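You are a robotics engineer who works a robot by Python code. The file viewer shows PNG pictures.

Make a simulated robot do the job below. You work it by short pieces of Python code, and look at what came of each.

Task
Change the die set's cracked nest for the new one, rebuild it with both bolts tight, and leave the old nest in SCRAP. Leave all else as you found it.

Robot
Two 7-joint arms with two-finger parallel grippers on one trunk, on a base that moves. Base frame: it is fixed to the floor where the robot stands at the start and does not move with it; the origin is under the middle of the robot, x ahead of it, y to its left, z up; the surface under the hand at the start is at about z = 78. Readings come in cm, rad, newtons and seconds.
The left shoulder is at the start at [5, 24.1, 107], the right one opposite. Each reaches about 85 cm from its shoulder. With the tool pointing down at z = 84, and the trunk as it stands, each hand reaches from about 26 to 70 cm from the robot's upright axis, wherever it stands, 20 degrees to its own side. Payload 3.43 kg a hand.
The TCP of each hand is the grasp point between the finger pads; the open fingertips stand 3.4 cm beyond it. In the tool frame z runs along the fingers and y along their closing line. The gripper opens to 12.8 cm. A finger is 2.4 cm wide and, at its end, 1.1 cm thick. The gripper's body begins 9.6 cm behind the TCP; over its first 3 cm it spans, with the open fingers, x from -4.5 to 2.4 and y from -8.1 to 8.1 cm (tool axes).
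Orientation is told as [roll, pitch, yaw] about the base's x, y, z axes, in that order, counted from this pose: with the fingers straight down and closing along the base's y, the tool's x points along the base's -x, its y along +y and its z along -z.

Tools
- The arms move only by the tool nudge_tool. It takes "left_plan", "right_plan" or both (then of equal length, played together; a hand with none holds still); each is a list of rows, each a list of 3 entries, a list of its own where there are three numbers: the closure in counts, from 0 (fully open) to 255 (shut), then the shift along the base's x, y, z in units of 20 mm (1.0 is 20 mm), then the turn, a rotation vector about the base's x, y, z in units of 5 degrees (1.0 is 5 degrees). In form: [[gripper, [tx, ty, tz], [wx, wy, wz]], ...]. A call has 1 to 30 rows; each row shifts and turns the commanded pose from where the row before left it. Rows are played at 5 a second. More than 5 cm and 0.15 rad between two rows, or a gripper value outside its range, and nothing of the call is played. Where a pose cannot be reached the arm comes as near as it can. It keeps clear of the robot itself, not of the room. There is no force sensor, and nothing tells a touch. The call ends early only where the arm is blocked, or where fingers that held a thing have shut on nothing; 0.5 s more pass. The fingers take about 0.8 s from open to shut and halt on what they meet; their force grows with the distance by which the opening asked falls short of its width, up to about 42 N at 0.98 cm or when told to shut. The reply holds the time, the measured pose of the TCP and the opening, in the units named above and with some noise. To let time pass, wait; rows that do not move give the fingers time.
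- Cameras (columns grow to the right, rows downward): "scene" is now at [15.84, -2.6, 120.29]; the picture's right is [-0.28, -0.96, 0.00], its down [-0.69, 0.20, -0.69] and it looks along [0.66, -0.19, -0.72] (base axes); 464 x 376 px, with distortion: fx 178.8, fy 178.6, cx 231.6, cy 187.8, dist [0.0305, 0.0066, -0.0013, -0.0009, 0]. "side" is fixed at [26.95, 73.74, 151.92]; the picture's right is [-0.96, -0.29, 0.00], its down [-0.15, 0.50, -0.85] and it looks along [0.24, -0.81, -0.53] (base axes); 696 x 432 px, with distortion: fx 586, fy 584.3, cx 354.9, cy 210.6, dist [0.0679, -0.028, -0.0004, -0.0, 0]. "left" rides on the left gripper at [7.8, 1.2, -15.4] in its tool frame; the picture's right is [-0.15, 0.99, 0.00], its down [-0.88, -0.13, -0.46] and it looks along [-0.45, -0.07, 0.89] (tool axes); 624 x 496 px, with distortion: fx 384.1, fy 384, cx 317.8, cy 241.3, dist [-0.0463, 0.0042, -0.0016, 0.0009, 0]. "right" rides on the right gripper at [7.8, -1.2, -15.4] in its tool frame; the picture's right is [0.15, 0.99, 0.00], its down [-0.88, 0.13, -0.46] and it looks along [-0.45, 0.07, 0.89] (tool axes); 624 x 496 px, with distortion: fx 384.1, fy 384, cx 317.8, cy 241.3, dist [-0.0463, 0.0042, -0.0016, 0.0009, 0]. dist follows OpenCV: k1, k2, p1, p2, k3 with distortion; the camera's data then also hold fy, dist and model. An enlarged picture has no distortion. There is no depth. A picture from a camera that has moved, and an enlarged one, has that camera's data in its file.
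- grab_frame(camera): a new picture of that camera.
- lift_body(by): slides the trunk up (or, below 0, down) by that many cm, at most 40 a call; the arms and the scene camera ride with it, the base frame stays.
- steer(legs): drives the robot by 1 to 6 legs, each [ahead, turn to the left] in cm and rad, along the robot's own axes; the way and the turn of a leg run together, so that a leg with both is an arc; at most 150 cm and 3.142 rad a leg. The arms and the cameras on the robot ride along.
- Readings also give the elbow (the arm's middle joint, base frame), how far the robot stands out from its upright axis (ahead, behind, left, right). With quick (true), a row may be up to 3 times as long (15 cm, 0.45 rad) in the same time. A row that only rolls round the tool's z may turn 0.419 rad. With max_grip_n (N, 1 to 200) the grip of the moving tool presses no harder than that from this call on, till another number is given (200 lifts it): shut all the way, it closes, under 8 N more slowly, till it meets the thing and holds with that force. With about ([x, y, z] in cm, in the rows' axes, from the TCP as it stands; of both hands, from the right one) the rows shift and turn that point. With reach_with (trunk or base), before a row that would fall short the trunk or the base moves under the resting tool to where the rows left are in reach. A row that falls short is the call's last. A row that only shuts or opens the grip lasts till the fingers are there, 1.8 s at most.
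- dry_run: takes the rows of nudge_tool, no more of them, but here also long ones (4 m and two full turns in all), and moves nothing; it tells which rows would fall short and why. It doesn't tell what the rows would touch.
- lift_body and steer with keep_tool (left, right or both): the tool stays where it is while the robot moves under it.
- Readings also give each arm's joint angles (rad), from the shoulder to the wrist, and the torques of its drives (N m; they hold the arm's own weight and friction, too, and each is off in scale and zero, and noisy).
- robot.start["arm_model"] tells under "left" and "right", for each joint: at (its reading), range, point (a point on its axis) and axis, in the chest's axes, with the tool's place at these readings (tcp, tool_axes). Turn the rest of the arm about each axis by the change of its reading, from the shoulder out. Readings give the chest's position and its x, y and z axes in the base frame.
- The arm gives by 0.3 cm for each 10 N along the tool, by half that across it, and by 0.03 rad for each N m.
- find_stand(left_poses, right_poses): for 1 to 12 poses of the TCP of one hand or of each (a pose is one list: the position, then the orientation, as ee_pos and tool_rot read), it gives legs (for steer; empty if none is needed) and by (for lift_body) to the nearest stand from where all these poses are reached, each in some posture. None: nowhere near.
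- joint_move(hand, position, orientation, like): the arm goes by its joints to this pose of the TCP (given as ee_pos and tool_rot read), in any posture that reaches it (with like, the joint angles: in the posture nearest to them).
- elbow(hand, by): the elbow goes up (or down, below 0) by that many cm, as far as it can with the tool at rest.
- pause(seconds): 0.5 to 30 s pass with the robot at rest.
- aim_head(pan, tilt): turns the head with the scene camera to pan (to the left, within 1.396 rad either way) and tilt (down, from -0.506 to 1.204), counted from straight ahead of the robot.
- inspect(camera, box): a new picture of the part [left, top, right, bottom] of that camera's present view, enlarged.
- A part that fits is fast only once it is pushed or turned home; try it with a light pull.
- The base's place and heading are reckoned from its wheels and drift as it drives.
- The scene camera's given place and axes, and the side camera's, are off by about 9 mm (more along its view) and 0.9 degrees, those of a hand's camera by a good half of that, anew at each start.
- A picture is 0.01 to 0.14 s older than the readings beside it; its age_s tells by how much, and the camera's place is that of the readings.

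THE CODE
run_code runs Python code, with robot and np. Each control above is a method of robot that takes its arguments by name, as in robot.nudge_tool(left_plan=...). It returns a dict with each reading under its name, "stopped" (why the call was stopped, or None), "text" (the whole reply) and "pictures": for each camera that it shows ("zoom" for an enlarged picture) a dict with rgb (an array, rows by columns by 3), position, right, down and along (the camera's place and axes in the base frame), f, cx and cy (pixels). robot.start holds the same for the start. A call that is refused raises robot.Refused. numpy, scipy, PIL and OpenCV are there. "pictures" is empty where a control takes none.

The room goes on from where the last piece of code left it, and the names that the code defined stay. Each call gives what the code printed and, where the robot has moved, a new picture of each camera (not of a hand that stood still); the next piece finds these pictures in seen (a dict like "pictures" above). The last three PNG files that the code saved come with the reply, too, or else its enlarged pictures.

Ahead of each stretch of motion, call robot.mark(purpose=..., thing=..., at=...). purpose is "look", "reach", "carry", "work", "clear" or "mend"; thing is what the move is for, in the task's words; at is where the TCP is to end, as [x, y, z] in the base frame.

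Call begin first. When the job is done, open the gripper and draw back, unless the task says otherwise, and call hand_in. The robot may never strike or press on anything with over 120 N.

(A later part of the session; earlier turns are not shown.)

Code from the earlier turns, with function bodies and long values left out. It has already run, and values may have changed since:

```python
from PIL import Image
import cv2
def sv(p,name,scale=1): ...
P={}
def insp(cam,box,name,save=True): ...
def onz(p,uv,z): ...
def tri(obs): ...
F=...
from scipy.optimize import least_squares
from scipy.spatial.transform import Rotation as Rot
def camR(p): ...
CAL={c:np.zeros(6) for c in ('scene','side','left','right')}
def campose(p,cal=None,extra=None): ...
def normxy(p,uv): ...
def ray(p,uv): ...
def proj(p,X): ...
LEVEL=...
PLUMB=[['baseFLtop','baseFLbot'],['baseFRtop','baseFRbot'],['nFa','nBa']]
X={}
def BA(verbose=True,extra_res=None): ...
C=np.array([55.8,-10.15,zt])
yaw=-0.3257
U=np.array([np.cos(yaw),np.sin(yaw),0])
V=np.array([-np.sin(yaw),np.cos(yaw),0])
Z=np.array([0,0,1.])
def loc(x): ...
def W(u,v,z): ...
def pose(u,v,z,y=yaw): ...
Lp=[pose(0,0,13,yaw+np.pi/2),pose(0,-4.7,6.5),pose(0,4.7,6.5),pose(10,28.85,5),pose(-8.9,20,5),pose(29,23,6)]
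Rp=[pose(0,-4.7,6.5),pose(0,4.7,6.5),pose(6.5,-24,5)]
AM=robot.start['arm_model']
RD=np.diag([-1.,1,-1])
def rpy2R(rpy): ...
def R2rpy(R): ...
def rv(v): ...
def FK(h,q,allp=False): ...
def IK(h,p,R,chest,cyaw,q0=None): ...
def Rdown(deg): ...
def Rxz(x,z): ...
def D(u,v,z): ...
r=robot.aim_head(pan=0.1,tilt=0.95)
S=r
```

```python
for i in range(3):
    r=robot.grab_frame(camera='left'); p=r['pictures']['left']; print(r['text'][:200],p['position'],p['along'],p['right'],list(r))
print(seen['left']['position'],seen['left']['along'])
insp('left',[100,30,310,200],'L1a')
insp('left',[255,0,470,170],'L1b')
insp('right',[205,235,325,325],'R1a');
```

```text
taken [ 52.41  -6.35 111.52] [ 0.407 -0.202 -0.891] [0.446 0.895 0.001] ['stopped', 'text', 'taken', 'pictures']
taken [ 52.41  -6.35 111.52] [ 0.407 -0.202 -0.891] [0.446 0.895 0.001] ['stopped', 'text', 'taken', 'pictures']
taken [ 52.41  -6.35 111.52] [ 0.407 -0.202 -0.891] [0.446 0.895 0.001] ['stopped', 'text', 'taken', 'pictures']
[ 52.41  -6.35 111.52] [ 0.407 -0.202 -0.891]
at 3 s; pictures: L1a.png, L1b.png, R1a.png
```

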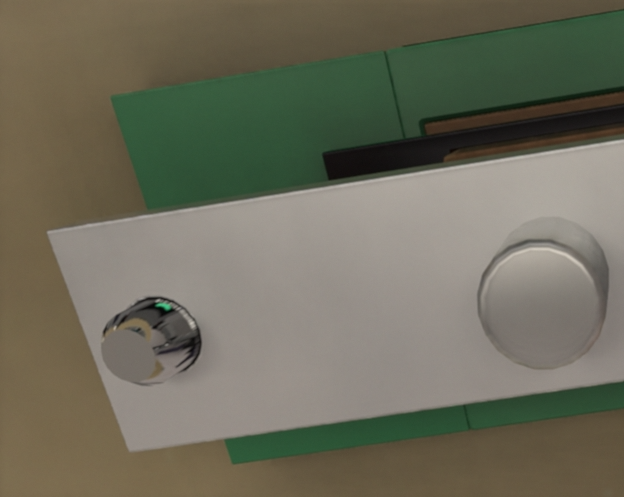

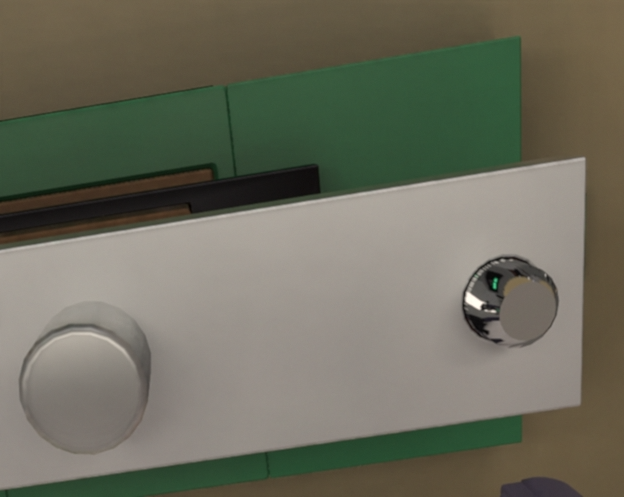

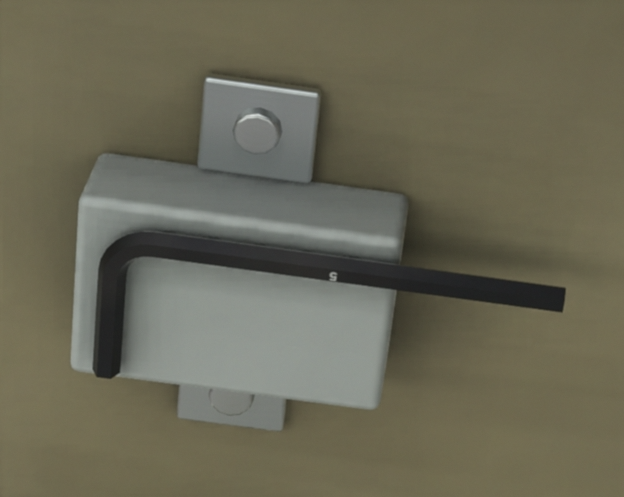

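```python
insp('scene',[172,163,236,218],'S1a')
insp('scene',[213,163,277,222],'S1b')
insp('right',[440,195,624,345],'R1b');
```

```text
at 3 s; pictures: S1a.png, S1b.png, R1b.png
```

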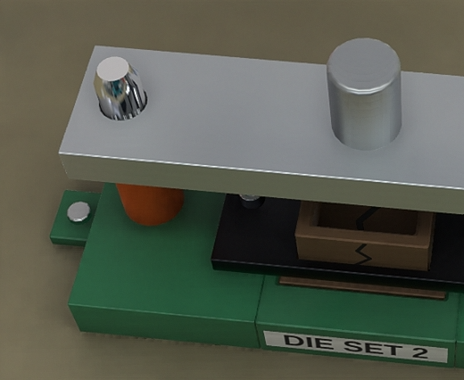

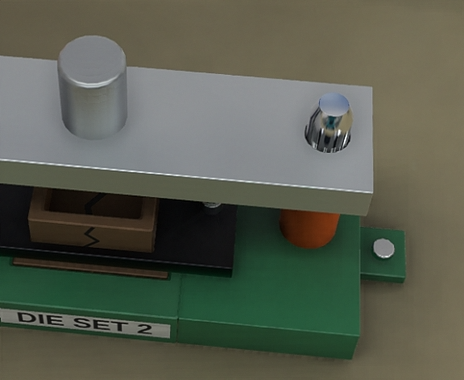

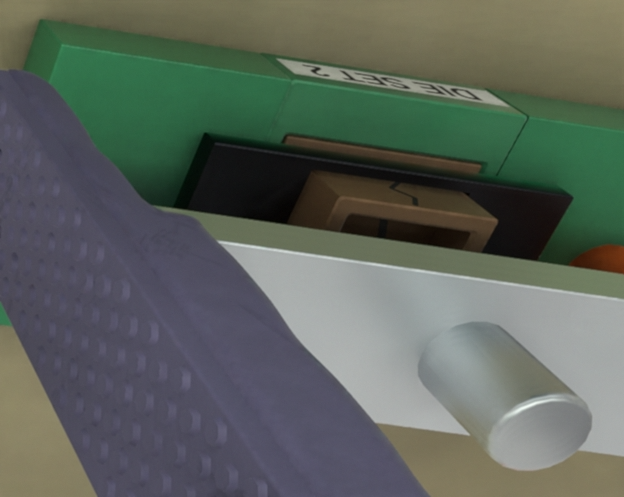

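```python
insp('side',[360,195,410,230],'D1a')
insp('scene',[110,200,165,240],'S1c')
insp('scene',[118,143,158,180],'S1d');
```

```text
at 3 s; pictures: D1a.png, S1c.png, S1d.png
```

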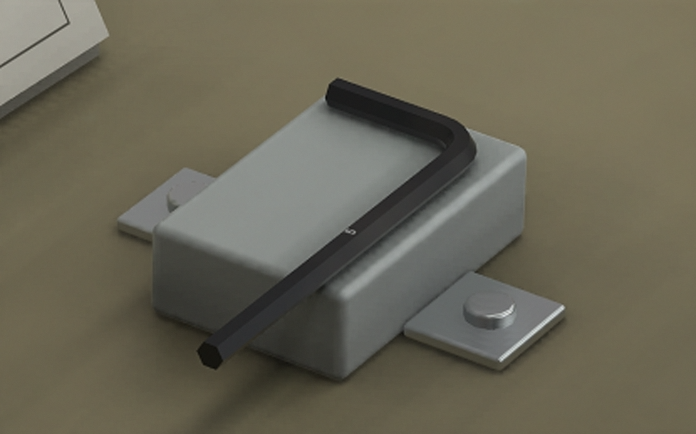

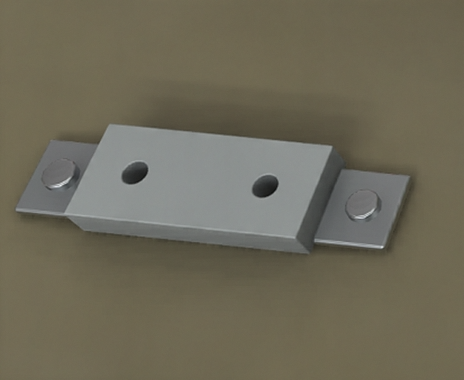

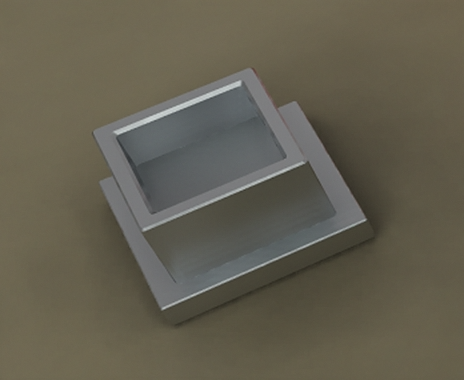

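```python
def add(n,*obs): F.setdefault(n,[]).extend(obs)
add('baseFRtop',('L1a',(111,97)),('S1b',(361.5,335)),('R1b',(62,43)))
add('baseFRbot',('S1b',(353,359)),('R1b',(42,18)))
add('baseFLtop',('L1b',(520.5,37)),('S1a',(68,304)))
add('baseFLbot',('S1a',(81,331)))
add('topFRtop',('L1a',(48,232)),('S1b',(373.5,192)))
add('topFLtop',('L1b',(585,158)),('S1a',(59,153)))
add('topBRtop',('L1a',(130,451)),('S1b',(372.5,87)))
add('topBLtop',('L1b',(580.5,404.5)),('S1a',(95,46)),('D0a',(237,199)))
add('baseBLtop',('L1b',(521.5,441)),('D0a',(197.5,292)))
add('knobtop',('L1a',(540,303)),('L1b',(85,387.5)),('S1a',(363.5,63)),('R1b',(540,430)))
add('pinR',('L1a',(127,355)),('S1b',(334,104)),('S0b',(289.5,86.5)))
add('pinL',('L1b',(528.5,309.5)),('S1a',(113,68)),('D0a',(301.5,166.5)))
add('tabL',('S1a',(78,211)));add('tabR',('S1b',(383.5,248)))
add('holeR',('S1c',(265,185)));add('holeL',('S1c',(134.5,172)))
add('hscrewR',('S1c',(362,204.5)));add('hscrewL',('S1c',(58,172)))
add('hTFL',('S1c',(65,214)));add('hTFR',('S1c',(296,237)));add('hTBL',('S1c',(109,124)));add('hTBR',('S1c',(332,146)))
add('nTa',('S1d',(142.5,231)));add('nTb',('S1d',(307,161)));add('nTc',('S1d',(250,67)));add('nTd',('S1d',(92,131)))
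add('nFa',('S1d',(162,309)));add('nFb',('S1d',(367,220)));add('nFd',('S1d',(98,181)))
add('keyEnd',('R1a',(564,299.5)),('D1a',(209,356.5)),('R0c',(460,329)),('S0f',(14,181)))
add('keyTip',('R1a',(105,372.5)),('D1a',(334,92)))
add('key5',('R1a',(333,276.5)),('D1a',(350.5,231.5)),('R0c',(94,210)),('S0f',(204.5,179)))
add('rscrew',('R1a',(256,134)),('D1a',(489.5,305)),('S0f',(279,291)))
add('rtabL',('R1a',(318,95)),('D1a',(499,363)),('S0f',(236,323)))
add('rtabR',('R1a',(205,79)),('D1a',(566,305)),('S0f',(330,325)))
LEVEL[4]+=['topBRtop','topBLtop'];LEVEL[2]+=['baseBLtop'];LEVEL+=[['pinL','pinR'],['keyEnd','keyTip'],['rtabL','rtabR']];LEVEL[6]+=['rscrew']
PRE=np.zeros(3); EX={}
def gkey(p): return (p['cam'],)+tuple(np.round(p['position'],2))+tuple(np.round(p['along'],4))
def campose(p,cal=None,pre=None,ex=None):
    c=(CAL if cal is None else cal)[p['cam']]+(EX if ex is None else ex).get(gkey(p),0)
    R0=p.get('R0')
    if R0 is None: R0=p['R0']=Rot.from_matrix(camR(p)).as_matrix()
    o,R=np.array(p['position'])+R0@c[:3], R0@rv(c[3:])
    if p.get('pre') and p['cam']!='side':
        q=PRE if pre is None else pre; Rz=rv([0,0,q[2]]); o=Rz@o+[q[0],q[1],0]; R=Rz@R
    return o,R
TOOLF={}   # hand-camera observations of points fixed in the tool
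def BA(verbose=True,extra_res=None,sp=0.06,sr=0.0012):
    cams=list(CAL); names=[n for n in F if len(F[n])>1]
    pics=sorted({p for n in names for p,_ in F[n]})
    gs=sorted({gkey(P[p]) for p in pics if P[p]['cam']!='side'})
    x0=np.concatenate([CAL[c] for c in cams]+[PRE]+[EX.get(g,np.zeros(6)) for g in gs]+[X[n] if n in X else tri(F[n])[0] for n in names])
    o0=27+6*len(gs)
    ob=[(i,pics.index(p),normxy(P[p],uv),P[p]['f'],n,p) for i,n in enumerate(names) for p,uv in F[n]]
    ii=np.array([o[0] for o in ob]);jj=np.array([o[1] for o in ob]);nx=np.array([o[2] for o in ob]);ff=np.array([o[3] for o in ob])
    sig=np.hypot(0.8/ff,0.0003)[:,None]
    def res(x,det=False):
        cal={c:x[6*i:6*i+6] for i,c in enumerate(cams)};pre=x[24:27]
        ex={g:x[27+6*i:33+6*i] for i,g in enumerate(gs)}
        PT=x[o0:].reshape(-1,3);pts=dict(zip(names,PT));r=[]
        for c in cams:
            s=(0.55,0.009) if c in('scene','side') else (0.3,0.005)
            r+=list(cal[c][:3]/(s[0]*np.array([1,1,2.])))+list(cal[c][3:]/s[1])
        r+=list(pre/[0.5,0.5,0.012])
        for g in gs: r+=list(ex[g]/([sp]*3+[sr]*3))
        cp=[campose(P[p],cal,pre,ex) for p in pics]
        O=np.array([c[0] for c in cp])[jj];RR=np.array([c[1] for c in cp])[jj]
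        c=np.einsum('ni,nij->nj',PT[ii]-O,RR);e=c[:,:2]/c[:,2:]-nx
        r+=list((e/sig).ravel())
        for g in LEVEL:
            for n in g[1:]: r.append((pts[n][2]-pts[g[0]][2])/0.02)
        for a,b in PLUMB: r+=list((pts[a][:2]-pts[b][:2])/0.02)
        if extra_res: r+=list(extra_res(cal,pts))
        return (cal,pre,ex,pts,e) if det else np.array(r)
    s=least_squares(res,x0,loss='soft_l1',f_scale=2,x_scale='jac',max_nfev=25)
    cal,pre,ex,pts,e=res(s.x,True); CAL.update(cal); X.update(pts);PRE[:]=pre;EX.update(ex)
    sd=np.sqrt(np.diag(np.linalg.inv(s.jac.T@s.jac)))
    print('cost',round(s.cost,1),'pre',pre)
    for i,c in enumerate(cams): print(c,cal[c][:3].round(2),np.degrees(cal[c][3:]).round(2),'sd',sd[6*i:6*i+3].round(2),np.degrees(sd[6*i+3:6*i+6]).round(2))
    for o,ee in zip(ob,e):
        if np.linalg.norm(ee*o[3])>2.5: print('  big',o[4],o[5],(ee*o[3]).round(1))
    if verbose:
        for i,n in enumerate(names):
            if verbose is True or n in verbose: print(n,pts[n].round(2),loc(pts[n]),sd[o0+3*i:o0+3*i+3].round(2))
BA()
print({k:v for k,v in S.items() if k not in('text','pictures')})
for st,pp in ((robot.start,robot.start['pictures']),(S,seen)):
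  for h in('left','right'):
    R=rpy2R(st[h+'_tool_rot']);print(h,R.T@(pp[h]['position']-st[h+'_ee_pos']),(R.T@camR(pp[h])).ravel())
```

```text
cost 58.6 pre [0.065 0.034 0.003]
scene [-0.35 -0.34 -2.15] [-0.33  0.06 -0.13] sd [0.2  0.24 0.35] [0.14 0.15 0.15]
side [ 0.48 -0.15  0.59] [ 0.15 -0.21  0.05] sd [0.36 0.34 0.78] [0.11 0.17 0.15]
left [0.25 0.36 0.97] [0.06 0.18 0.42] sd [0.22 0.22 0.38] [0.15 0.13 0.17]
right [ 0.24 -0.41  0.54] [ 0.08 -0.14 -0.22] sd [0.25 0.23 0.37] [0.16 0.15 0.17]
  big baseFRtop L0a [-2.   1.6]
  big nTa D0c [-0.4 -2.5]
tabL [59.96  1.65 78.99] [ 0.16 12.51  0.39] [0.32 0.23 0.49]
tabR [ 52.23 -21.32  78.99] [  0.19 -11.73   0.39] [0.28 0.23 0.49]
boltL [57.59 -5.41 81.68] [0.18 5.07 3.08] [0.3  0.21 0.47]
boltR [ 54.63 -14.27  81.68] [ 0.21 -4.28  3.08] [0.29 0.21 0.47]
baseFLtop [54.88  2.03 80.25] [-4.76 11.24  1.65] [0.28 0.23 0.48]
baseFLbot [54.88  2.04 78.2 ] [-4.77 11.25 -0.4 ] [0.28 0.23 0.49]
baseFRtop [ 47.96 -18.59  80.25] [ -4.72 -10.51   1.65] [0.25 0.22 0.48]
baseFRbot [ 47.96 -18.59  78.21] [ -4.73 -10.5   -0.39] [0.25 0.22 0.49]
knobtop [56.07 -9.85 89.76] [ 0.16  0.37 11.16] [0.29 0.21 0.43]
topFRtop [ 50.51 -18.95  86.59] [ -2.2  -10.03   7.99] [0.26 0.22 0.44]
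topFLtop [57.1   0.76 86.58] [-2.26 10.76  7.98] [0.29 0.22 0.44]
holeR [53.97 11.81 79.27] [-8.76 20.22  0.67] [0.28 0.27 0.48]
holeL [55.24 15.57 79.28] [-8.77 24.19  0.68] [0.29 0.29 0.48]
hscrewR [53.11  9.25 78.65] [-8.75 17.52  0.05] [0.28 0.25 0.49]
hscrewL [56.09 18.11 78.65] [-8.77 26.87  0.05] [0.3  0.31 0.49]
nTa [71.6  15.58 81.3 ] [ 6.74 29.43  2.7 ] [0.39 0.31 0.48]
nTb [73.47 11.1  81.3 ] [ 9.94 25.79  2.7 ] [0.41 0.29 0.48]
nTc [77.97 12.99 81.32] [13.6  29.02  2.72] [0.44 0.31 0.48]
nTd [76.15 17.49 81.3 ] [10.44 32.7   2.7 ] [0.43 0.33 0.48]
nFa [70.7  16.   78.94] [ 5.75 29.55  0.34] [0.39 0.31 0.49]
nFb [73.09 10.17 78.94] [ 9.88 24.79  0.34] [0.41 0.28 0.49]
nFd [76.56 18.43 78.93] [10.53 33.72  0.33] [0.43 0.33 0.49]
nBa [70.7  16.01 78.2 ] [ 5.75 29.56 -0.4 ] [0.39 0.31 0.49]
hTFL [54.28 17.39 79.27] [-10.25  25.6    0.67] [0.29 0.3  0.48]
hTFR [52.11 10.86 79.26] [-10.22  18.73   0.66] [0.27 0.26 0.48]
hTBL [57.06 16.5  79.28] [-7.33 25.65  0.68] [0.3  0.3  0.48]
hTBR [54.88  9.93 79.27] [-7.3  18.73  0.67] [0.29 0.26 0.48]
topBRtop [ 55.13 -20.49  86.58] [  2.67 -10.01   7.98] [0.29 0.23 0.44]
topBLtop [61.74 -0.79 86.59] [ 2.64 10.77  7.99] [0.32 0.22 0.44]
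baseBLtop [64.22 -1.1  80.26] [ 5.08 11.27  1.66] [0.34 0.23 0.48]
pinR [ 53.32 -18.13  88.47] [ 0.2  -8.35  9.87] [0.28 0.22 0.44]
pinL [58.86 -1.59 88.47] [0.16 9.09 9.87] [0.3  0.22 0.44]
keyEnd [ 54.87 -33.8   80.35] [  6.68 -22.71   1.75] [0.3  0.3  0.48]
keyTip [ 55.07 -43.56  80.35] [ 10.   -31.89   1.75] [0.32 0.37 0.48]
key5 [ 53.36 -38.25  80.64] [  6.68 -27.4    2.04] [0.3  0.33 0.48]
rscrew [ 50.93 -39.56  78.65] [  4.79 -29.42   0.05] [0.29 0.34 0.49]
rtabL [ 50.42 -38.15  78.35] [  3.86 -28.25  -0.25] [0.29 0.33 0.49]
rtabR [ 49.67 -40.36  78.35] [  3.86 -30.58  -0.25] [0.29 0.34 0.49]
{'stopped': None, 't': 2.9, 'left_ee_pos': [59.44, -9.98, 96.01], 'left_tool_rot': [0.0, -0.002, -0.316], 'left_opening': 12.81, 'left_joint angles': [1.731, 0.386, -1.372, 1.653, -1.396, 1.815, -1.838], 'left_joint torques': [11.01, -0.11, 9.17, -0.5, 0.04, 0.03, -0.02], 'left_elbow': [59.02, 19.0, 112.2], 'right_ee_pos': [40.03, -31.12, 99.42], 'right_tool_rot': [-0.001, 0.0, -0.317], 'right_opening': 12.77, 'right_joint angles': [1.637, 0.843, -1.03, 2.196, -1.161, 2.011, -1.682], 'right_joint torques': [10.2, -0.15, 5.64, -1.75, 0.04, 0.06, -0.02], 'right_elbow': [27.01, -54.85, 109.57], 'trunk travel left (down, up)': [-24.1, 16.0], 'robot x, y, heading': [15.99, -2.61, -0.317], 'stands out': [48.1, 28.0, 40.2, 53.0], 'chest position': [16.2, -2.51, 106.96], 'chest axes': [[0.9503, -0.3114, 0.0], [0.3114, 0.9503, 0.0], [0.0, 0.0, 1.0]], 'head pan, tilt': [0.098, 0.949]}
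left [  7.895   1.175 -15.449] [-0.145 -0.881 -0.451  0.989 -0.129 -0.067  0.001 -0.455  0.89 ]
right [  7.686  -0.999 -15.554] [ 0.147 -0.88  -0.453  0.989  0.132  0.065  0.002 -0.457  0.889]
left [  7.779   1.266 -15.526] [-0.146 -0.882 -0.448  0.989 -0.13  -0.066 -0.    -0.453  0.892]
right [  7.828  -1.047 -15.299] [ 0.147 -0.881 -0.451  0.989  0.13   0.069 -0.002 -0.456  0.89 ]
at 3 s; pictures: none, as the robot has not moved
```

```python
def multi(names,out,cols=2):
    ims=[Image.fromarray(P[n]['rgb']) for n in names]
    w=max(i.width for i in ims);h=max(i.height for i in ims)
    M=Image.new('RGB',(w*cols,h*((len(ims)+cols-1)//cols)))
    for k,i in enumerate(ims): M.paste(i,((k%cols)*w,(k//cols)*h))
    M.save(out)
insp('left',[110,190,214,272],'Lf1');insp('left',[405,150,509,232],'Lf2')
Rl=rpy2R(S['left_tool_rot']);pl=np.array([59.41,-9.975,96.0])
for n,s in(('Lf1',-1),('Lf2',1)):
    print(n,proj(n,[pl+Rl@[x,s*6.405,3.4] for x in(1.2,-1.2)]))
insp('side',[270,140,370,230],'t1');
```

```text
Lf1 [[422.819  68.42 ]
 [505.292 313.854]]
Lf2 [[180.597  79.743]
 [184.339 349.443]]
at 3 s; pictures: Lf1.png, Lf2.png, t1.png
```

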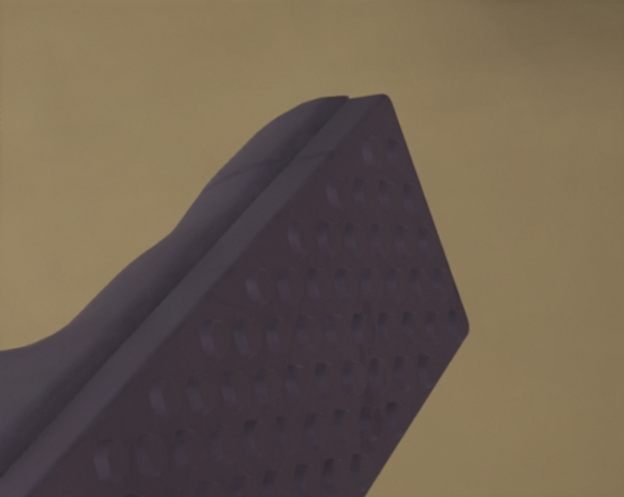

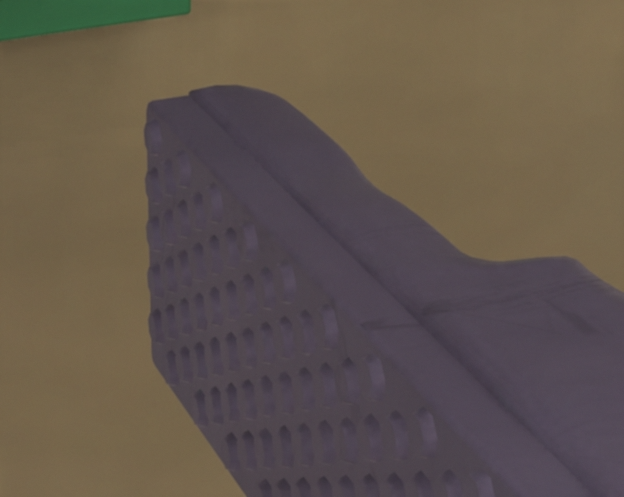

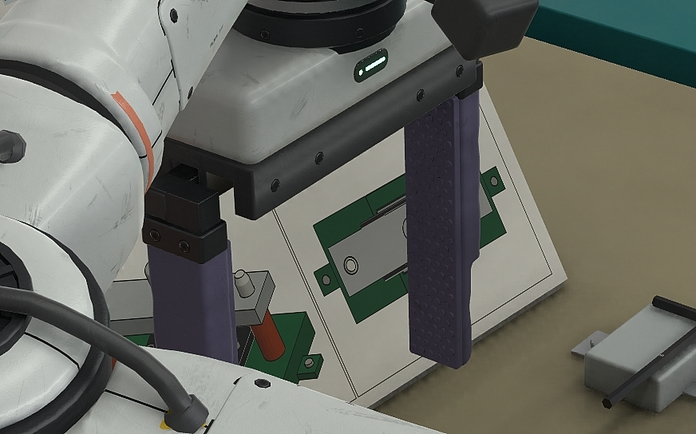

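```python
insp('right',[110,165,214,247],'Rf1');insp('right',[400,200,504,282],'Rf2')
Rr=rpy2R(S['right_tool_rot']);pr=np.array([40.01,-31.12,99.41])
for n,s in(('Rf1',-1),('Rf2',1)):
    print(n,proj(n,[pr+Rr@[x,s*6.385,3.4] for x in(1.2,-1.2)]))
insp('side',[400,85,500,200],'t2');
```

```text
Rf1 [[457.035  91.916]
 [459.035 350.538]]
Rf2 [[224.771  92.751]
 [148.62  332.356]]
at 3 s; pictures: Rf1.png, Rf2.png, t2.png
```

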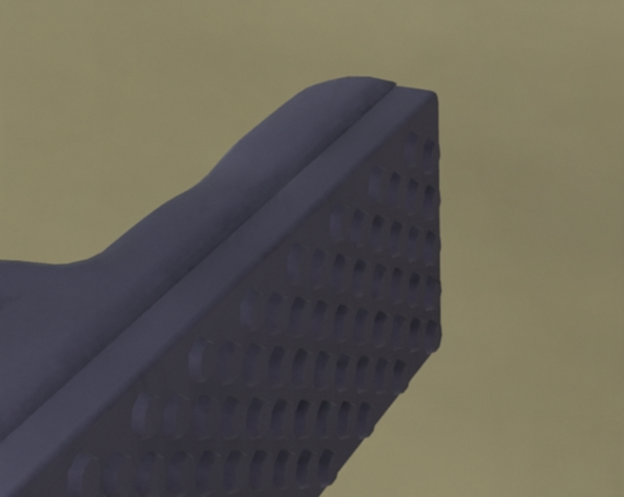

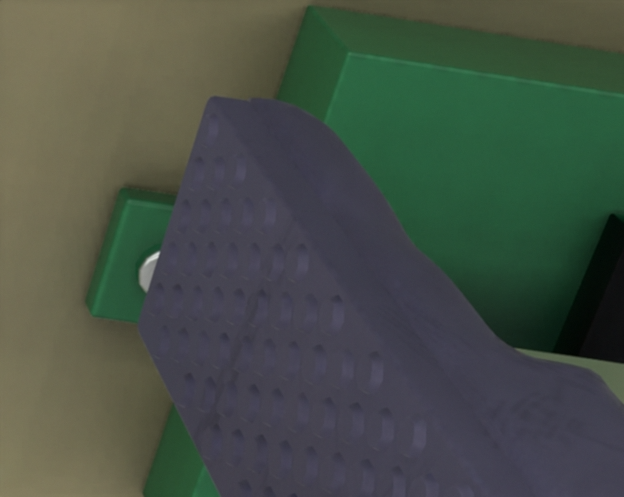

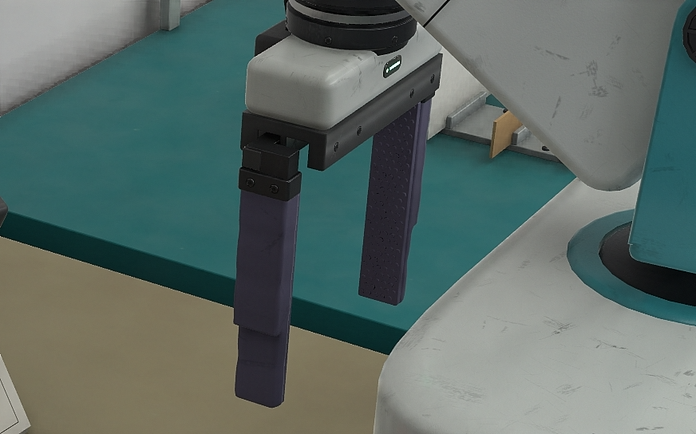

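```python
NOM={}
for h,s in(('left',1),('right',-1)):
    Rn=Rot.from_matrix(np.array([[-.1469*s,.9891,0],[-.88,-.1306*s,-.4567],[-.4517,-.0671*s,.8896]]).T).as_matrix()
    NOM[h]=(-17.32*Rn[:,2],Rn)
def camtool(h,cal=None):
    c=(CAL if cal is None else cal)[h];o,R=NOM[h];return o+R@c[:3],R@rv(c[3:])
w=1.18;g=6.41
TF=[('Lf1',(388,94),(w,-g,3.4)),('Lf1',(471,328),(-w,-g,3.4)),('Lf2',(147,102),(w,g,3.4)),('Lf2',(152,357),(-w,g,3.4)),
('Rf1',(438,92),(w,-g,3.4)),('Rf1',(440,347),(-w,-g,3.4)),('Rf2',(209,97),(w,g,3.4)),('Rf2',(137,328),(-w,g,3.4))]
WF=[('t1',(409,353),pl+Rl@[-w,-g,3.4]),('t1',(456,369),pl+Rl@[w,-g,3.4]),('t2',(359,294),pr+Rr@[-w,-g,3.4]),('t2',(396,305),pr+Rr@[w,-g,3.4])]
P['Dt1']=P['t1'];P['Dt2']=P['t2'];WF=[('D'+a,b,c) for a,b,c in WF]
def xres(cal,pts):
    r=[]
    for n,uv,x in TF:
        o,R=camtool(P[n]['cam'],cal);c=(np.array(x)-o)@R;r+=list((c[:2]/c[2]-normxy(P[n],uv))/0.0012)
    for n,uv,x in WF:
        o,R=campose(P[n],cal);c=(np.array(x)-o)@R;r+=list((c[:2]/c[2]-normxy(P[n],uv))*c[2]/0.07)
    return r
BA(['tabL','tabR','pinL','pinR','knobtop','boltL','boltR','baseFLbot','topFLtop','keyEnd','keyTip','key5'],xres)
print(np.round(xres(CAL,X),1))
```

```text
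cost 71.0 pre [ 0.062 -0.01   0.003]
scene [-0.63 -0.28 -2.25] [-0.37 -0.03 -0.14] sd [0.1  0.12 0.07] [0.13 0.11 0.08]
side [ 0.35 -0.19 -0.04] [ 0.04 -0.21 -0.05] sd [0.22 0.2  0.25] [0.1  0.11 0.1 ]
left [0.65 0.21 0.91] [0.06 0.24 0.44] sd [0.04 0.05 0.03] [0.14 0.11 0.08]
right [ 0.51 -0.36  0.61] [ 0.14 -0.03 -0.22] sd [0.05 0.05 0.03] [0.14 0.12 0.07]
  big baseFRtop L0a [-2.   1.8]
  big rtabR D1a [-1.6  2. ]
tabL [59.98  2.06 78.93] [ 0.05 12.91  0.33] [0.07 0.06 0.08]
tabR [ 52.24 -20.97  78.93] [  0.09 -11.39   0.33] [0.06 0.06 0.09]
boltL [57.61 -5.02 81.62] [0.07 5.44 3.02] [0.06 0.06 0.08]
boltR [ 54.65 -13.91  81.62] [ 0.11 -3.93  3.02] [0.07 0.06 0.08]
baseFLbot [54.89  2.44 78.13] [-4.89 11.64 -0.47] [0.06 0.06 0.08]
knobtop [56.1  -9.49 89.71] [ 0.07  0.72 11.11] [0.04 0.05 0.06]
topFLtop [57.12  1.16 86.53] [-2.37 11.14  7.93] [0.05 0.05 0.06]
pinR [ 53.33 -17.77  88.42] [ 0.1  -8.01  9.82] [0.04 0.06 0.07]
pinL [58.88 -1.2  88.42] [0.06 9.47 9.82] [0.05 0.05 0.07]
keyEnd [ 54.87 -33.43  80.31] [  6.56 -22.36   1.71] [0.06 0.08 0.08]
keyTip [ 55.07 -43.17  80.31] [  9.88 -31.52   1.71] [0.07 0.1  0.08]
key5 [ 53.35 -37.87  80.6 ] [  6.55 -27.05   2.  ] [0.07 0.09 0.09]
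[ 0.3 -1.9  0.5  0.3 -0.2 -0.8 -0.   2.5  0.2  0.   0.3 -0.3  0.1 -0.4 -0.8  1.2  0.2 -0.2  0.7  1.  -0.3 -1.2  0.9 -1. ]
at 3 s; pictures: none, as the robot has not moved
```

```python
zt=78.12;C=np.array([56.105,-9.485,zt]);yaw=-0.3232
U=np.array([np.cos(yaw),np.sin(yaw),0]);V=np.array([-np.sin(yaw),np.cos(yaw),0])
def keep(tag):
    for k,p in seen.items():
        if k in CAL: p['cam']=k;P[tag+'_'+k]=p
keep('v1')
print('sheet',loc(onz('v1_left',(401,285),zt)),loc(onz('v1_right',(213,335),zt)))
CMD={'left':[pl.copy(),rpy2R([0,0,-0.3165])],'right':[pr.copy(),rpy2R([0,0,-0.3165])]}
GR={'left':0.,'right':0.}
LOG=[]
def cnt(w): return float(np.clip(255*(1-w/12.8),0,255))
def rlog(R): return Rot.from_matrix(R).as_rotvec()
def path(h,wps,v=3.5,w=0.13,wroll=0.38,blend=1.5,acc=3,start=None):
    """wps: (pos,R,grip counts or None[,speed cm/row]); returns list of (pos,R,grip), one per row"""
    p0,R0,g0=start if start else (CMD[h][0],CMD[h][1],GR[h])
    T=[0];Ps=[np.array(p0)];Rs=[R0];Gs=[g0]
    for wp in wps:
        p=Ps[-1] if wp[0] is None else np.array(wp[0],float);R=Rs[-1] if wp[1] is None else wp[1];g=Gs[-1] if wp[2] is None else wp[2]
        vv=wp[3] if len(wp)>3 else v
        d=np.linalg.norm(p-Ps[-1]);a=rlog(R@Rs[-1].T);an=np.linalg.norm(a)
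        roll=d<1e-6 and an>0 and abs(a@R[:,2])/an>0.99999
        T.append(T[-1]+max(d/vv,an/(wroll if roll else w),0.5));Ps.append(p);Rs.append(R);Gs.append(g)
    T=np.array(T);Ps=np.array(Ps)
    def at(t):
        t=np.clip(t,0,T[-1]);i=min(np.searchsorted(T,t,side='right')-1,len(T)-2);f=(t-T[i])/(T[i+1]-T[i])
        return Ps[i]+f*(Ps[i+1]-Ps[i]),rv(f*rlog(Rs[i+1]@Rs[i].T))@Rs[i],Gs[i]+f*(Gs[i+1]-Gs[i])
    n=int(np.ceil(T[-1]+blend));out=[]
    for k in range(1,n+1):
        t=k/n*(T[-1]+blend)
        ss=[at(t-blend*f) for f in np.linspace(0,1,7)]
        Rm=ss[3][1];Rm=rv(np.mean([rlog(s[1]@Rm.T) for s in ss],0))@Rm
        out.append((np.mean([s[0] for s in ss],0),Rm,float(np.mean([s[2] for s in ss]))))
    return out
def rows(h,seq,st=None):
    p,R=st if st else CMD[h];o=[]
    for q,Q,g in seq:
        o.append([float(np.clip(round(g),0,255)),[float(x) for x in (q-p)/2],[float(x) for x in np.degrees(rlog(Q@R.T))/5]]);p,R=q,Q
    return o
def meas(h,r=None):
    r=r or S;return np.array(r[h+'_ee_pos']),rpy2R(r[h+'_tool_rot'])
def rep(h):
    p,R=meas(h);d=p-CMD[h][0];e=np.degrees(rlog(R@CMD[h][1].T))
    print(h,'t',S['t'],'loc',loc(p),'err',np.round([d@U,d@V,d[2]],2),'rot',np.round([e@U,e@V,e[2]],2),'open',S[h+'_opening'],'q',S[h+'_joint angles'],'tau',S[h+'_joint torques'])
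def play(left=None,right=None,quiet=False,**kw):
    global S
    sq={h:list(s) for h,s in(('left',left),('right',right)) if s}
    n=max(len(s) for s in sq.values())
    for h in sq: sq[h]+=[sq[h][-1]]*(n-len(sq[h]))
    for i in range(0,n,30):
        S=robot.nudge_tool(**{h+'_plan':rows(h,s[i:i+30]) for h,s in sq.items()},**kw)
        for h,s in sq.items():
            q,Q,g=s[i:i+30][-1];CMD[h]=[q.copy(),Q.copy()];GR[h]=g
        LOG.append(({h:(CMD[h][0].copy(),CMD[h][1].copy()) for h in CMD},{k:v for k,v in S.items() if k!='pictures'}))
        extra=[l for l in S['text'].split('\n') if l.split(':')[0] not in S]
        if extra: print('TEXT',extra)
        if S['stopped']:
            print('STOPPED',S['stopped'])
            for h in sq: rep(h)
            raise RuntimeError('stopped')
    if not quiet:
        for h in sq: rep(h)
    return S
def grip(h,g,quiet=False,**kw): return play(**{h:[(CMD[h][0],CMD[h][1],g)]},quiet=quiet,**kw)
def dry(left=None,right=None):
    sq={h:list(s) for h,s in(('left',left),('right',right)) if s}
    n=max(len(s) for s in sq.values())
    for h in sq: sq[h]+=[sq[h][-1]]*(n-len(sq[h]))
    idx=np.unique(np.linspace(0,n-1,min(n,30)).round().astype(int))
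    print(n,'rows:',robot.dry_run(**{h+'_plan':rows(h,[s[i] for i in idx]) for h,s in sq.items()})['text'])
def mark(p,t,at): robot.mark(purpose=p,thing=t,at=[float(round(x,2)) for x in at])
KN=W(0,0,12.25)
mark('reach','top plate',KN)
play(left=path('left',[(W(0,0,15.8),Rdown(0),cnt(6.5),2.0),(KN,None,cnt(4.0),1.5)]));print(list(S['pictures']))
```

```text
sheet [18.84  7.8   0.  ] [ 16.28 -33.91   0.  ]
left t 4.6 loc [ 0.01  0.02 12.35] err [0.01 0.02 0.1 ] rot [0.11 0.06 0.01] open 3.97 q [1.667, 0.419, -1.454, 1.831, -1.447, 1.7, -1.723] tau [10.78, 0.31, 9.47, -0.18, 0.06, 0.01, -0.03]
[]
at 5 s; pictures: scene, left, side
```

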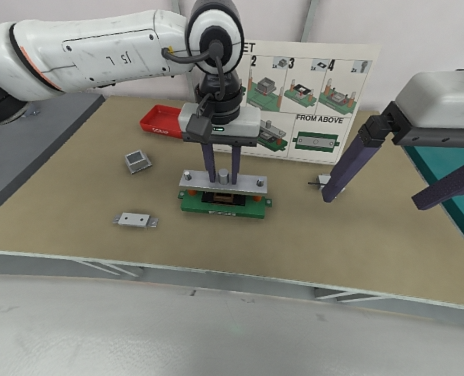

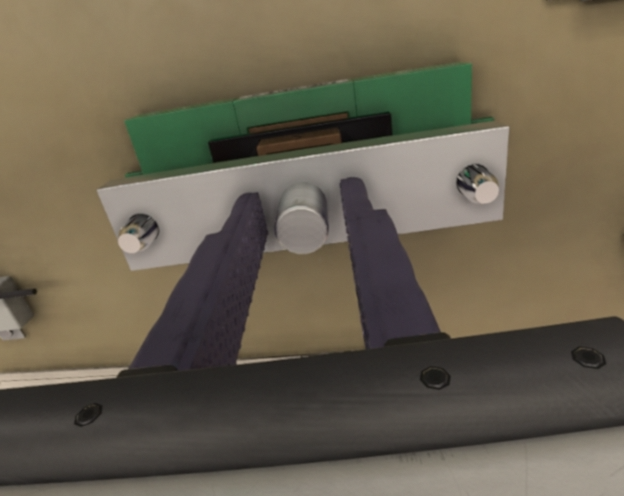

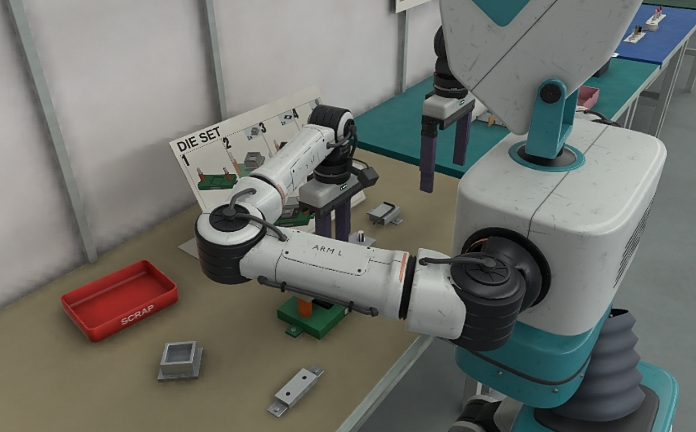

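```python
from PIL import ImageDraw
def projt(p,Xt):
    if isinstance(p,str): p=P[p]
    o,R=camtool(p['cam']);c=(np.atleast_2d(np.array(Xt,float))-o)@R
    if 'dist' in p:
        K=np.array([[p['f'],0,p['cx']],[0,p['fy'],p['cy']],[0,0,1]])
        return cv2.projectPoints(c,np.zeros(3),np.zeros(3),K,np.array(p['dist'],float))[0][:,0].squeeze()
    return np.c_[c[:,0]/c[:,2]*p['f']+p['cx'],c[:,1]/c[:,2]*p['f']+p['cy']].squeeze()
def rayt(p,uv):
    if isinstance(p,str): p=P[p]
    o,R=camtool(p['cam']);d=R@np.r_[normxy(p,uv),1];return o,d/np.linalg.norm(d)
def ont(p,uv,ax,val):
    o,d=rayt(p,uv);return o+d*(val-o[ax])/d[ax]
SZ={'left':(624,496),'right':(624,496),'scene':(464,376),'side':(696,432)}
def frame(cam,name=None):
    p=robot.grab_frame(camera=cam)['pictures'][cam];p['cam']=cam
    if name: P[name]=p
    return p
def zoom(cam,Xw,name,k=6,save=True,tool=False):
    p=frame(cam);u,v=projt(p,Xw) if tool else proj(p,Xw);w_,h_=SZ[cam][0]/k,SZ[cam][1]/k
    u=np.clip(u,w_/2,SZ[cam][0]-w_/2);v=np.clip(v,h_/2,SZ[cam][1]-h_/2)
    return insp(cam,[u-w_/2,v-h_/2,u+w_/2,v+h_/2],name,save)
def over(name,pts=(),lines=(),out=None,sc=1,crop=None):
    im=Image.fromarray(P[name]['rgb']);ox=oy=0
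    if crop: im=im.crop(crop);ox,oy=crop[:2]
    im=im.resize((int(im.width*sc),int(im.height*sc)),Image.BICUBIC);d=ImageDraw.Draw(im)
    T=lambda q:((q[0]-ox+.5)*sc-.5,(q[1]-oy+.5)*sc-.5)
    for q in np.reshape(pts,(-1,2)):
        u,v=T(q);d.line([u-4,v,u+4,v],fill=(255,0,0));d.line([u,v-4,u,v+4],fill=(255,0,0))
    for l in lines: d.line([T(q) for q in l],fill=(0,255,255))
    im.save((out or name)+'.png')
def circ(c,r,n=40,ph=0): return np.array([np.array(c)+r*(np.cos(a+ph)*U+np.sin(a+ph)*V) for a in np.linspace(0,2*np.pi,n+1)])
zoom('left',W(0,0,10),'L2a',3.5);zoom('left',W(0,8.7,9),'L2b',5);zoom('left',W(0,-8.7,9),'L2c',5)
for n in('L2a','L2b','L2c'):
    over(n,np.r_[proj(n,[X[k] for k in('knobtop','pinL','pinR','topFLtop','topFRtop','topBLtop','topBRtop')]),projt(n,[(a*1.18,b*2.0,3.4) for a in(1,-1) for b in(1,-1)])],[proj(n,circ(W(0,0,8.41),1.13))])
```

```text
at 5 s; pictures: L2a.png, L2b.png, L2c.png
```

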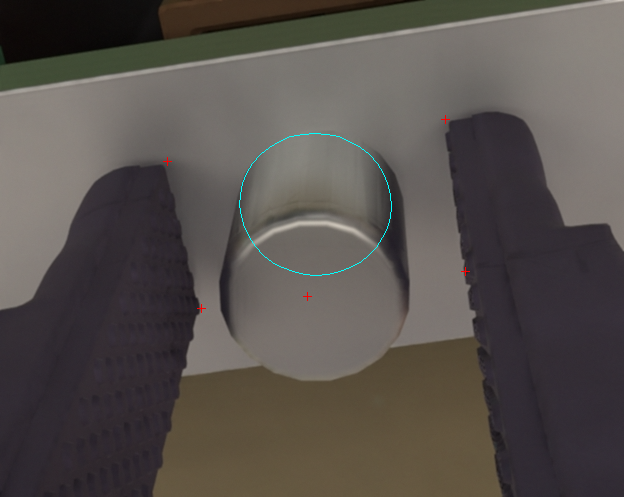

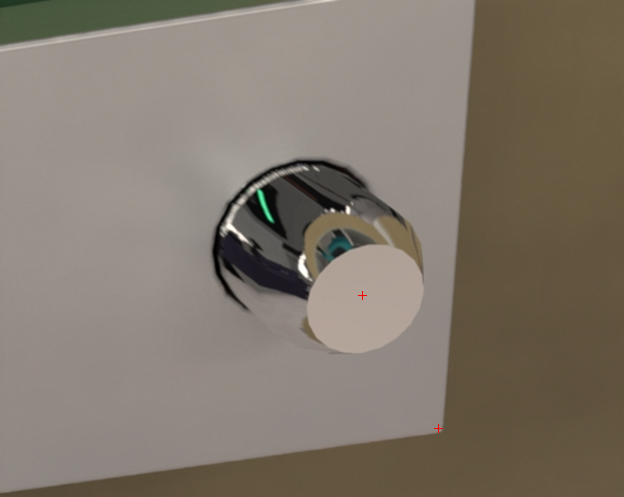

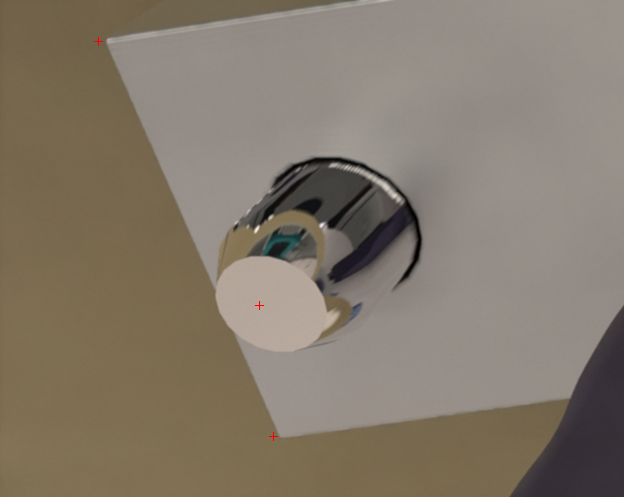

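```python
add('knobtop',('L2a',(314.5,299.5)));add('pinL',('L2b',(365,298.5)));add('pinR',('L2c',(271.5,304)))
add('topBLtop',('L2b',(442.5,432)));add('topFRtop',('L2c',(106,42)));add('topBRtop',('L2c',(280,437)))
BA(['pinL','pinR','knobtop','baseFLbot','topFLtop'],xres)
for n,uv,z in(('L2a',(314.5,299.5),11.59),('L2b',(365,298.5),10.3),('L2c',(271.5,304),10.3)):
    print(ont(n,uv,2,12.3-z))
def toolpose(p):
    if isinstance(p,str): p=P[p]
    o,R=campose(p);ot,Rt=camtool(p['cam']);Rw=R@Rt.T;return o-Rw@ot,Rw
p,R=toolpose('L2a');print(loc(p),np.degrees(rlog(R@Rdown(0).T)))
```

```text
cost 76.1 pre [0.067 0.016 0.003]
scene [-0.65 -0.26 -2.25] [-0.35 -0.03 -0.13] sd [0.1  0.12 0.07] [0.13 0.11 0.08]
side [ 0.32 -0.19 -0.1 ] [ 0.04 -0.2  -0.03] sd [0.21 0.2  0.25] [0.1  0.11 0.09]
left [0.64 0.21 0.9 ] [0.05 0.27 0.43] sd [0.04 0.05 0.03] [0.14 0.11 0.08]
right [ 0.51 -0.35  0.61] [ 0.15 -0.02 -0.21] sd [0.05 0.05 0.03] [0.13 0.12 0.07]
  big baseFRtop L0a [-1.9  1.8]
  big rtabR D1a [-1.6  2.1]
baseFLbot [54.91  2.46 78.12] [-4.92 10.94  0.  ] [0.05 0.05 0.08]
knobtop [56.12 -9.47 89.71] [ 0.01  0.02 11.59] [0.04 0.04 0.06]
topFLtop [57.14  1.17 86.53] [-2.4  10.43  8.41] [0.05 0.05 0.06]
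pinR [ 53.36 -17.75  88.38] [ 0.02 -8.71 10.26] [0.04 0.05 0.06]
pinL [58.91 -1.19 88.38] [ 0.02  8.75 10.26] [0.05 0.04 0.06]
[-0.039 -0.003  0.71 ]
[-0.035  8.675  2.   ]
[-0.01  -8.684  2.   ]
[-0.04  0.03 12.35] [0.088 0.078 0.093]
at 5 s; pictures: none, as the robot has not moved
```

```python
grip('left',255)
zoom('left',W(0,8.7,9),'L3b',5,False);zoom('left',W(0,-8.7,9),'L3c',5,False)
mark('carry','top plate',W(11.5,0,5.2))
play(left=path('left',[(W(0,0,16.8),None,255,1.0)]))
insp('left',[P['L3b'] and 415,130,540,230],'L4b');insp('left',[75,180,200,280],'L4c')
zoom('scene',W(0,0,10),'S4',4);
```

```text
left t 5.3 loc [ 0.01  0.01 12.35] err [0.01 0.01 0.1 ] rot [0.11 0.06 0.01] open 2.43 q [1.667, 0.419, -1.454, 1.831, -1.447, 1.7, -1.723] tau [10.43, -0.22, 9.22, -0.23, 0.04, 0.02, -0.02]
left t 7.0 loc [ 0.07  0.03 16.8 ] err [0.07 0.03 0.  ] rot [0.11 0.06 0.01] open 2.43 q [1.737, 0.407, -1.395, 1.787, -1.367, 1.773, -1.733] tau [12.28, -0.04, 11.72, -1.01, 0.04, 0.04, -0.04]
at 7 s; pictures: scene, left, side, L4b.png, L4c.png, S4.png
```

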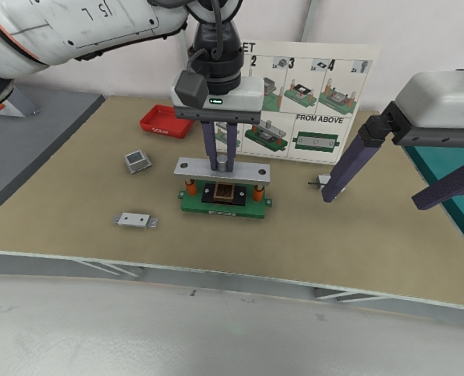

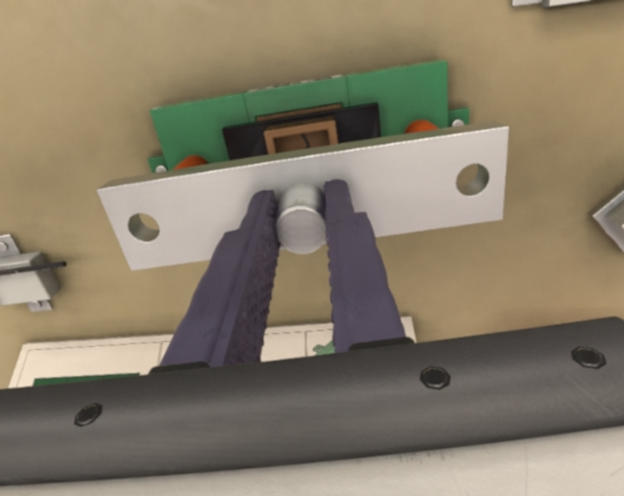

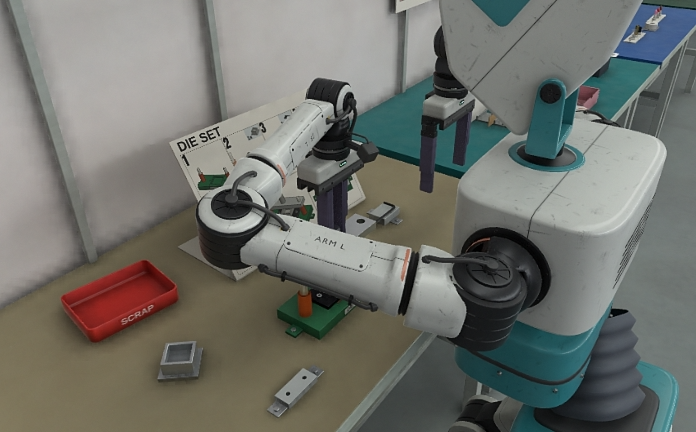

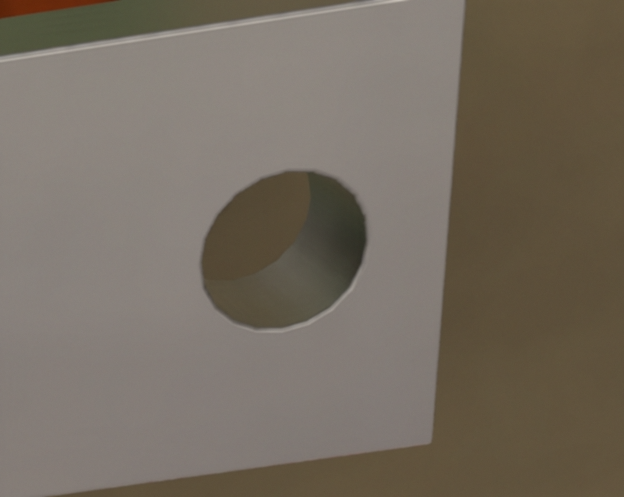

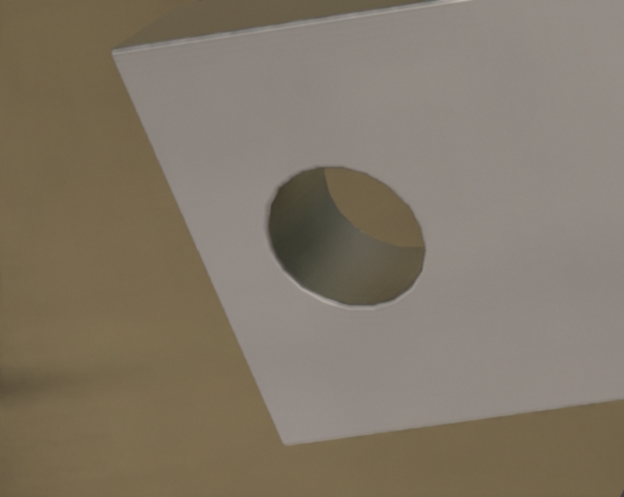

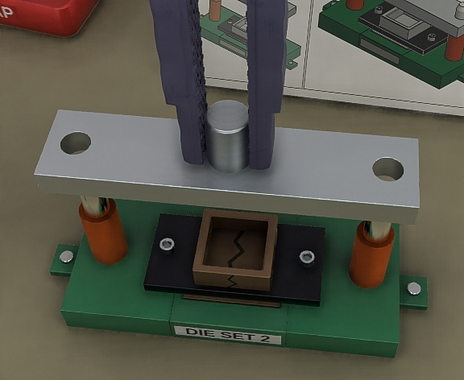

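```python
def height(p,uv,xy):
    o,d=ray(p,uv);t=((np.array(xy)[:2]-o[:2])@d[:2])/(d[:2]@d[:2]);return o[2]+t*d[2]-zt
hb=[height('S1b',(367,215),X['topFRtop']),height('D0a',(323,266),X['topFLtop']),height('R0a',(112,250),X['topFRtop'])];print(hb)
hb=float(np.mean(hb));PLZ=12.25-hb
PLPOS=W(11.3,0,PLZ)
play(left=path('left',[(W(8.5,0,16.8),None,255,3),(W(11.3,0,13.5),None,255,3),(PLPOS+Z*1.2,None,255,2.5),(PLPOS,None,255,0.6)]))
zoom('left',W(11.3,0,1),'L5',1.4);zoom('scene',W(11,0,1),'S5',4);zoom('side',W(11,-8,1),'D5',5);
```

```text
[np.float64(6.8675351459385325), np.float64(6.972509387907678), np.float64(6.96578437296283)]
left t 9.4 loc [11.48 -0.01  5.24] err [ 0.18 -0.01 -0.07] rot [ 0.11 -0.06  0.01] open 2.43 q [1.546, 0.288, -1.531, 1.353, -1.604, 1.599, -2.084] tau [13.78, -0.7, 10.84, 0.32, 0.16, 0.08, 0.01]
at 9 s; pictures: scene, left, side, L5.png, S5.png, D5.png
```

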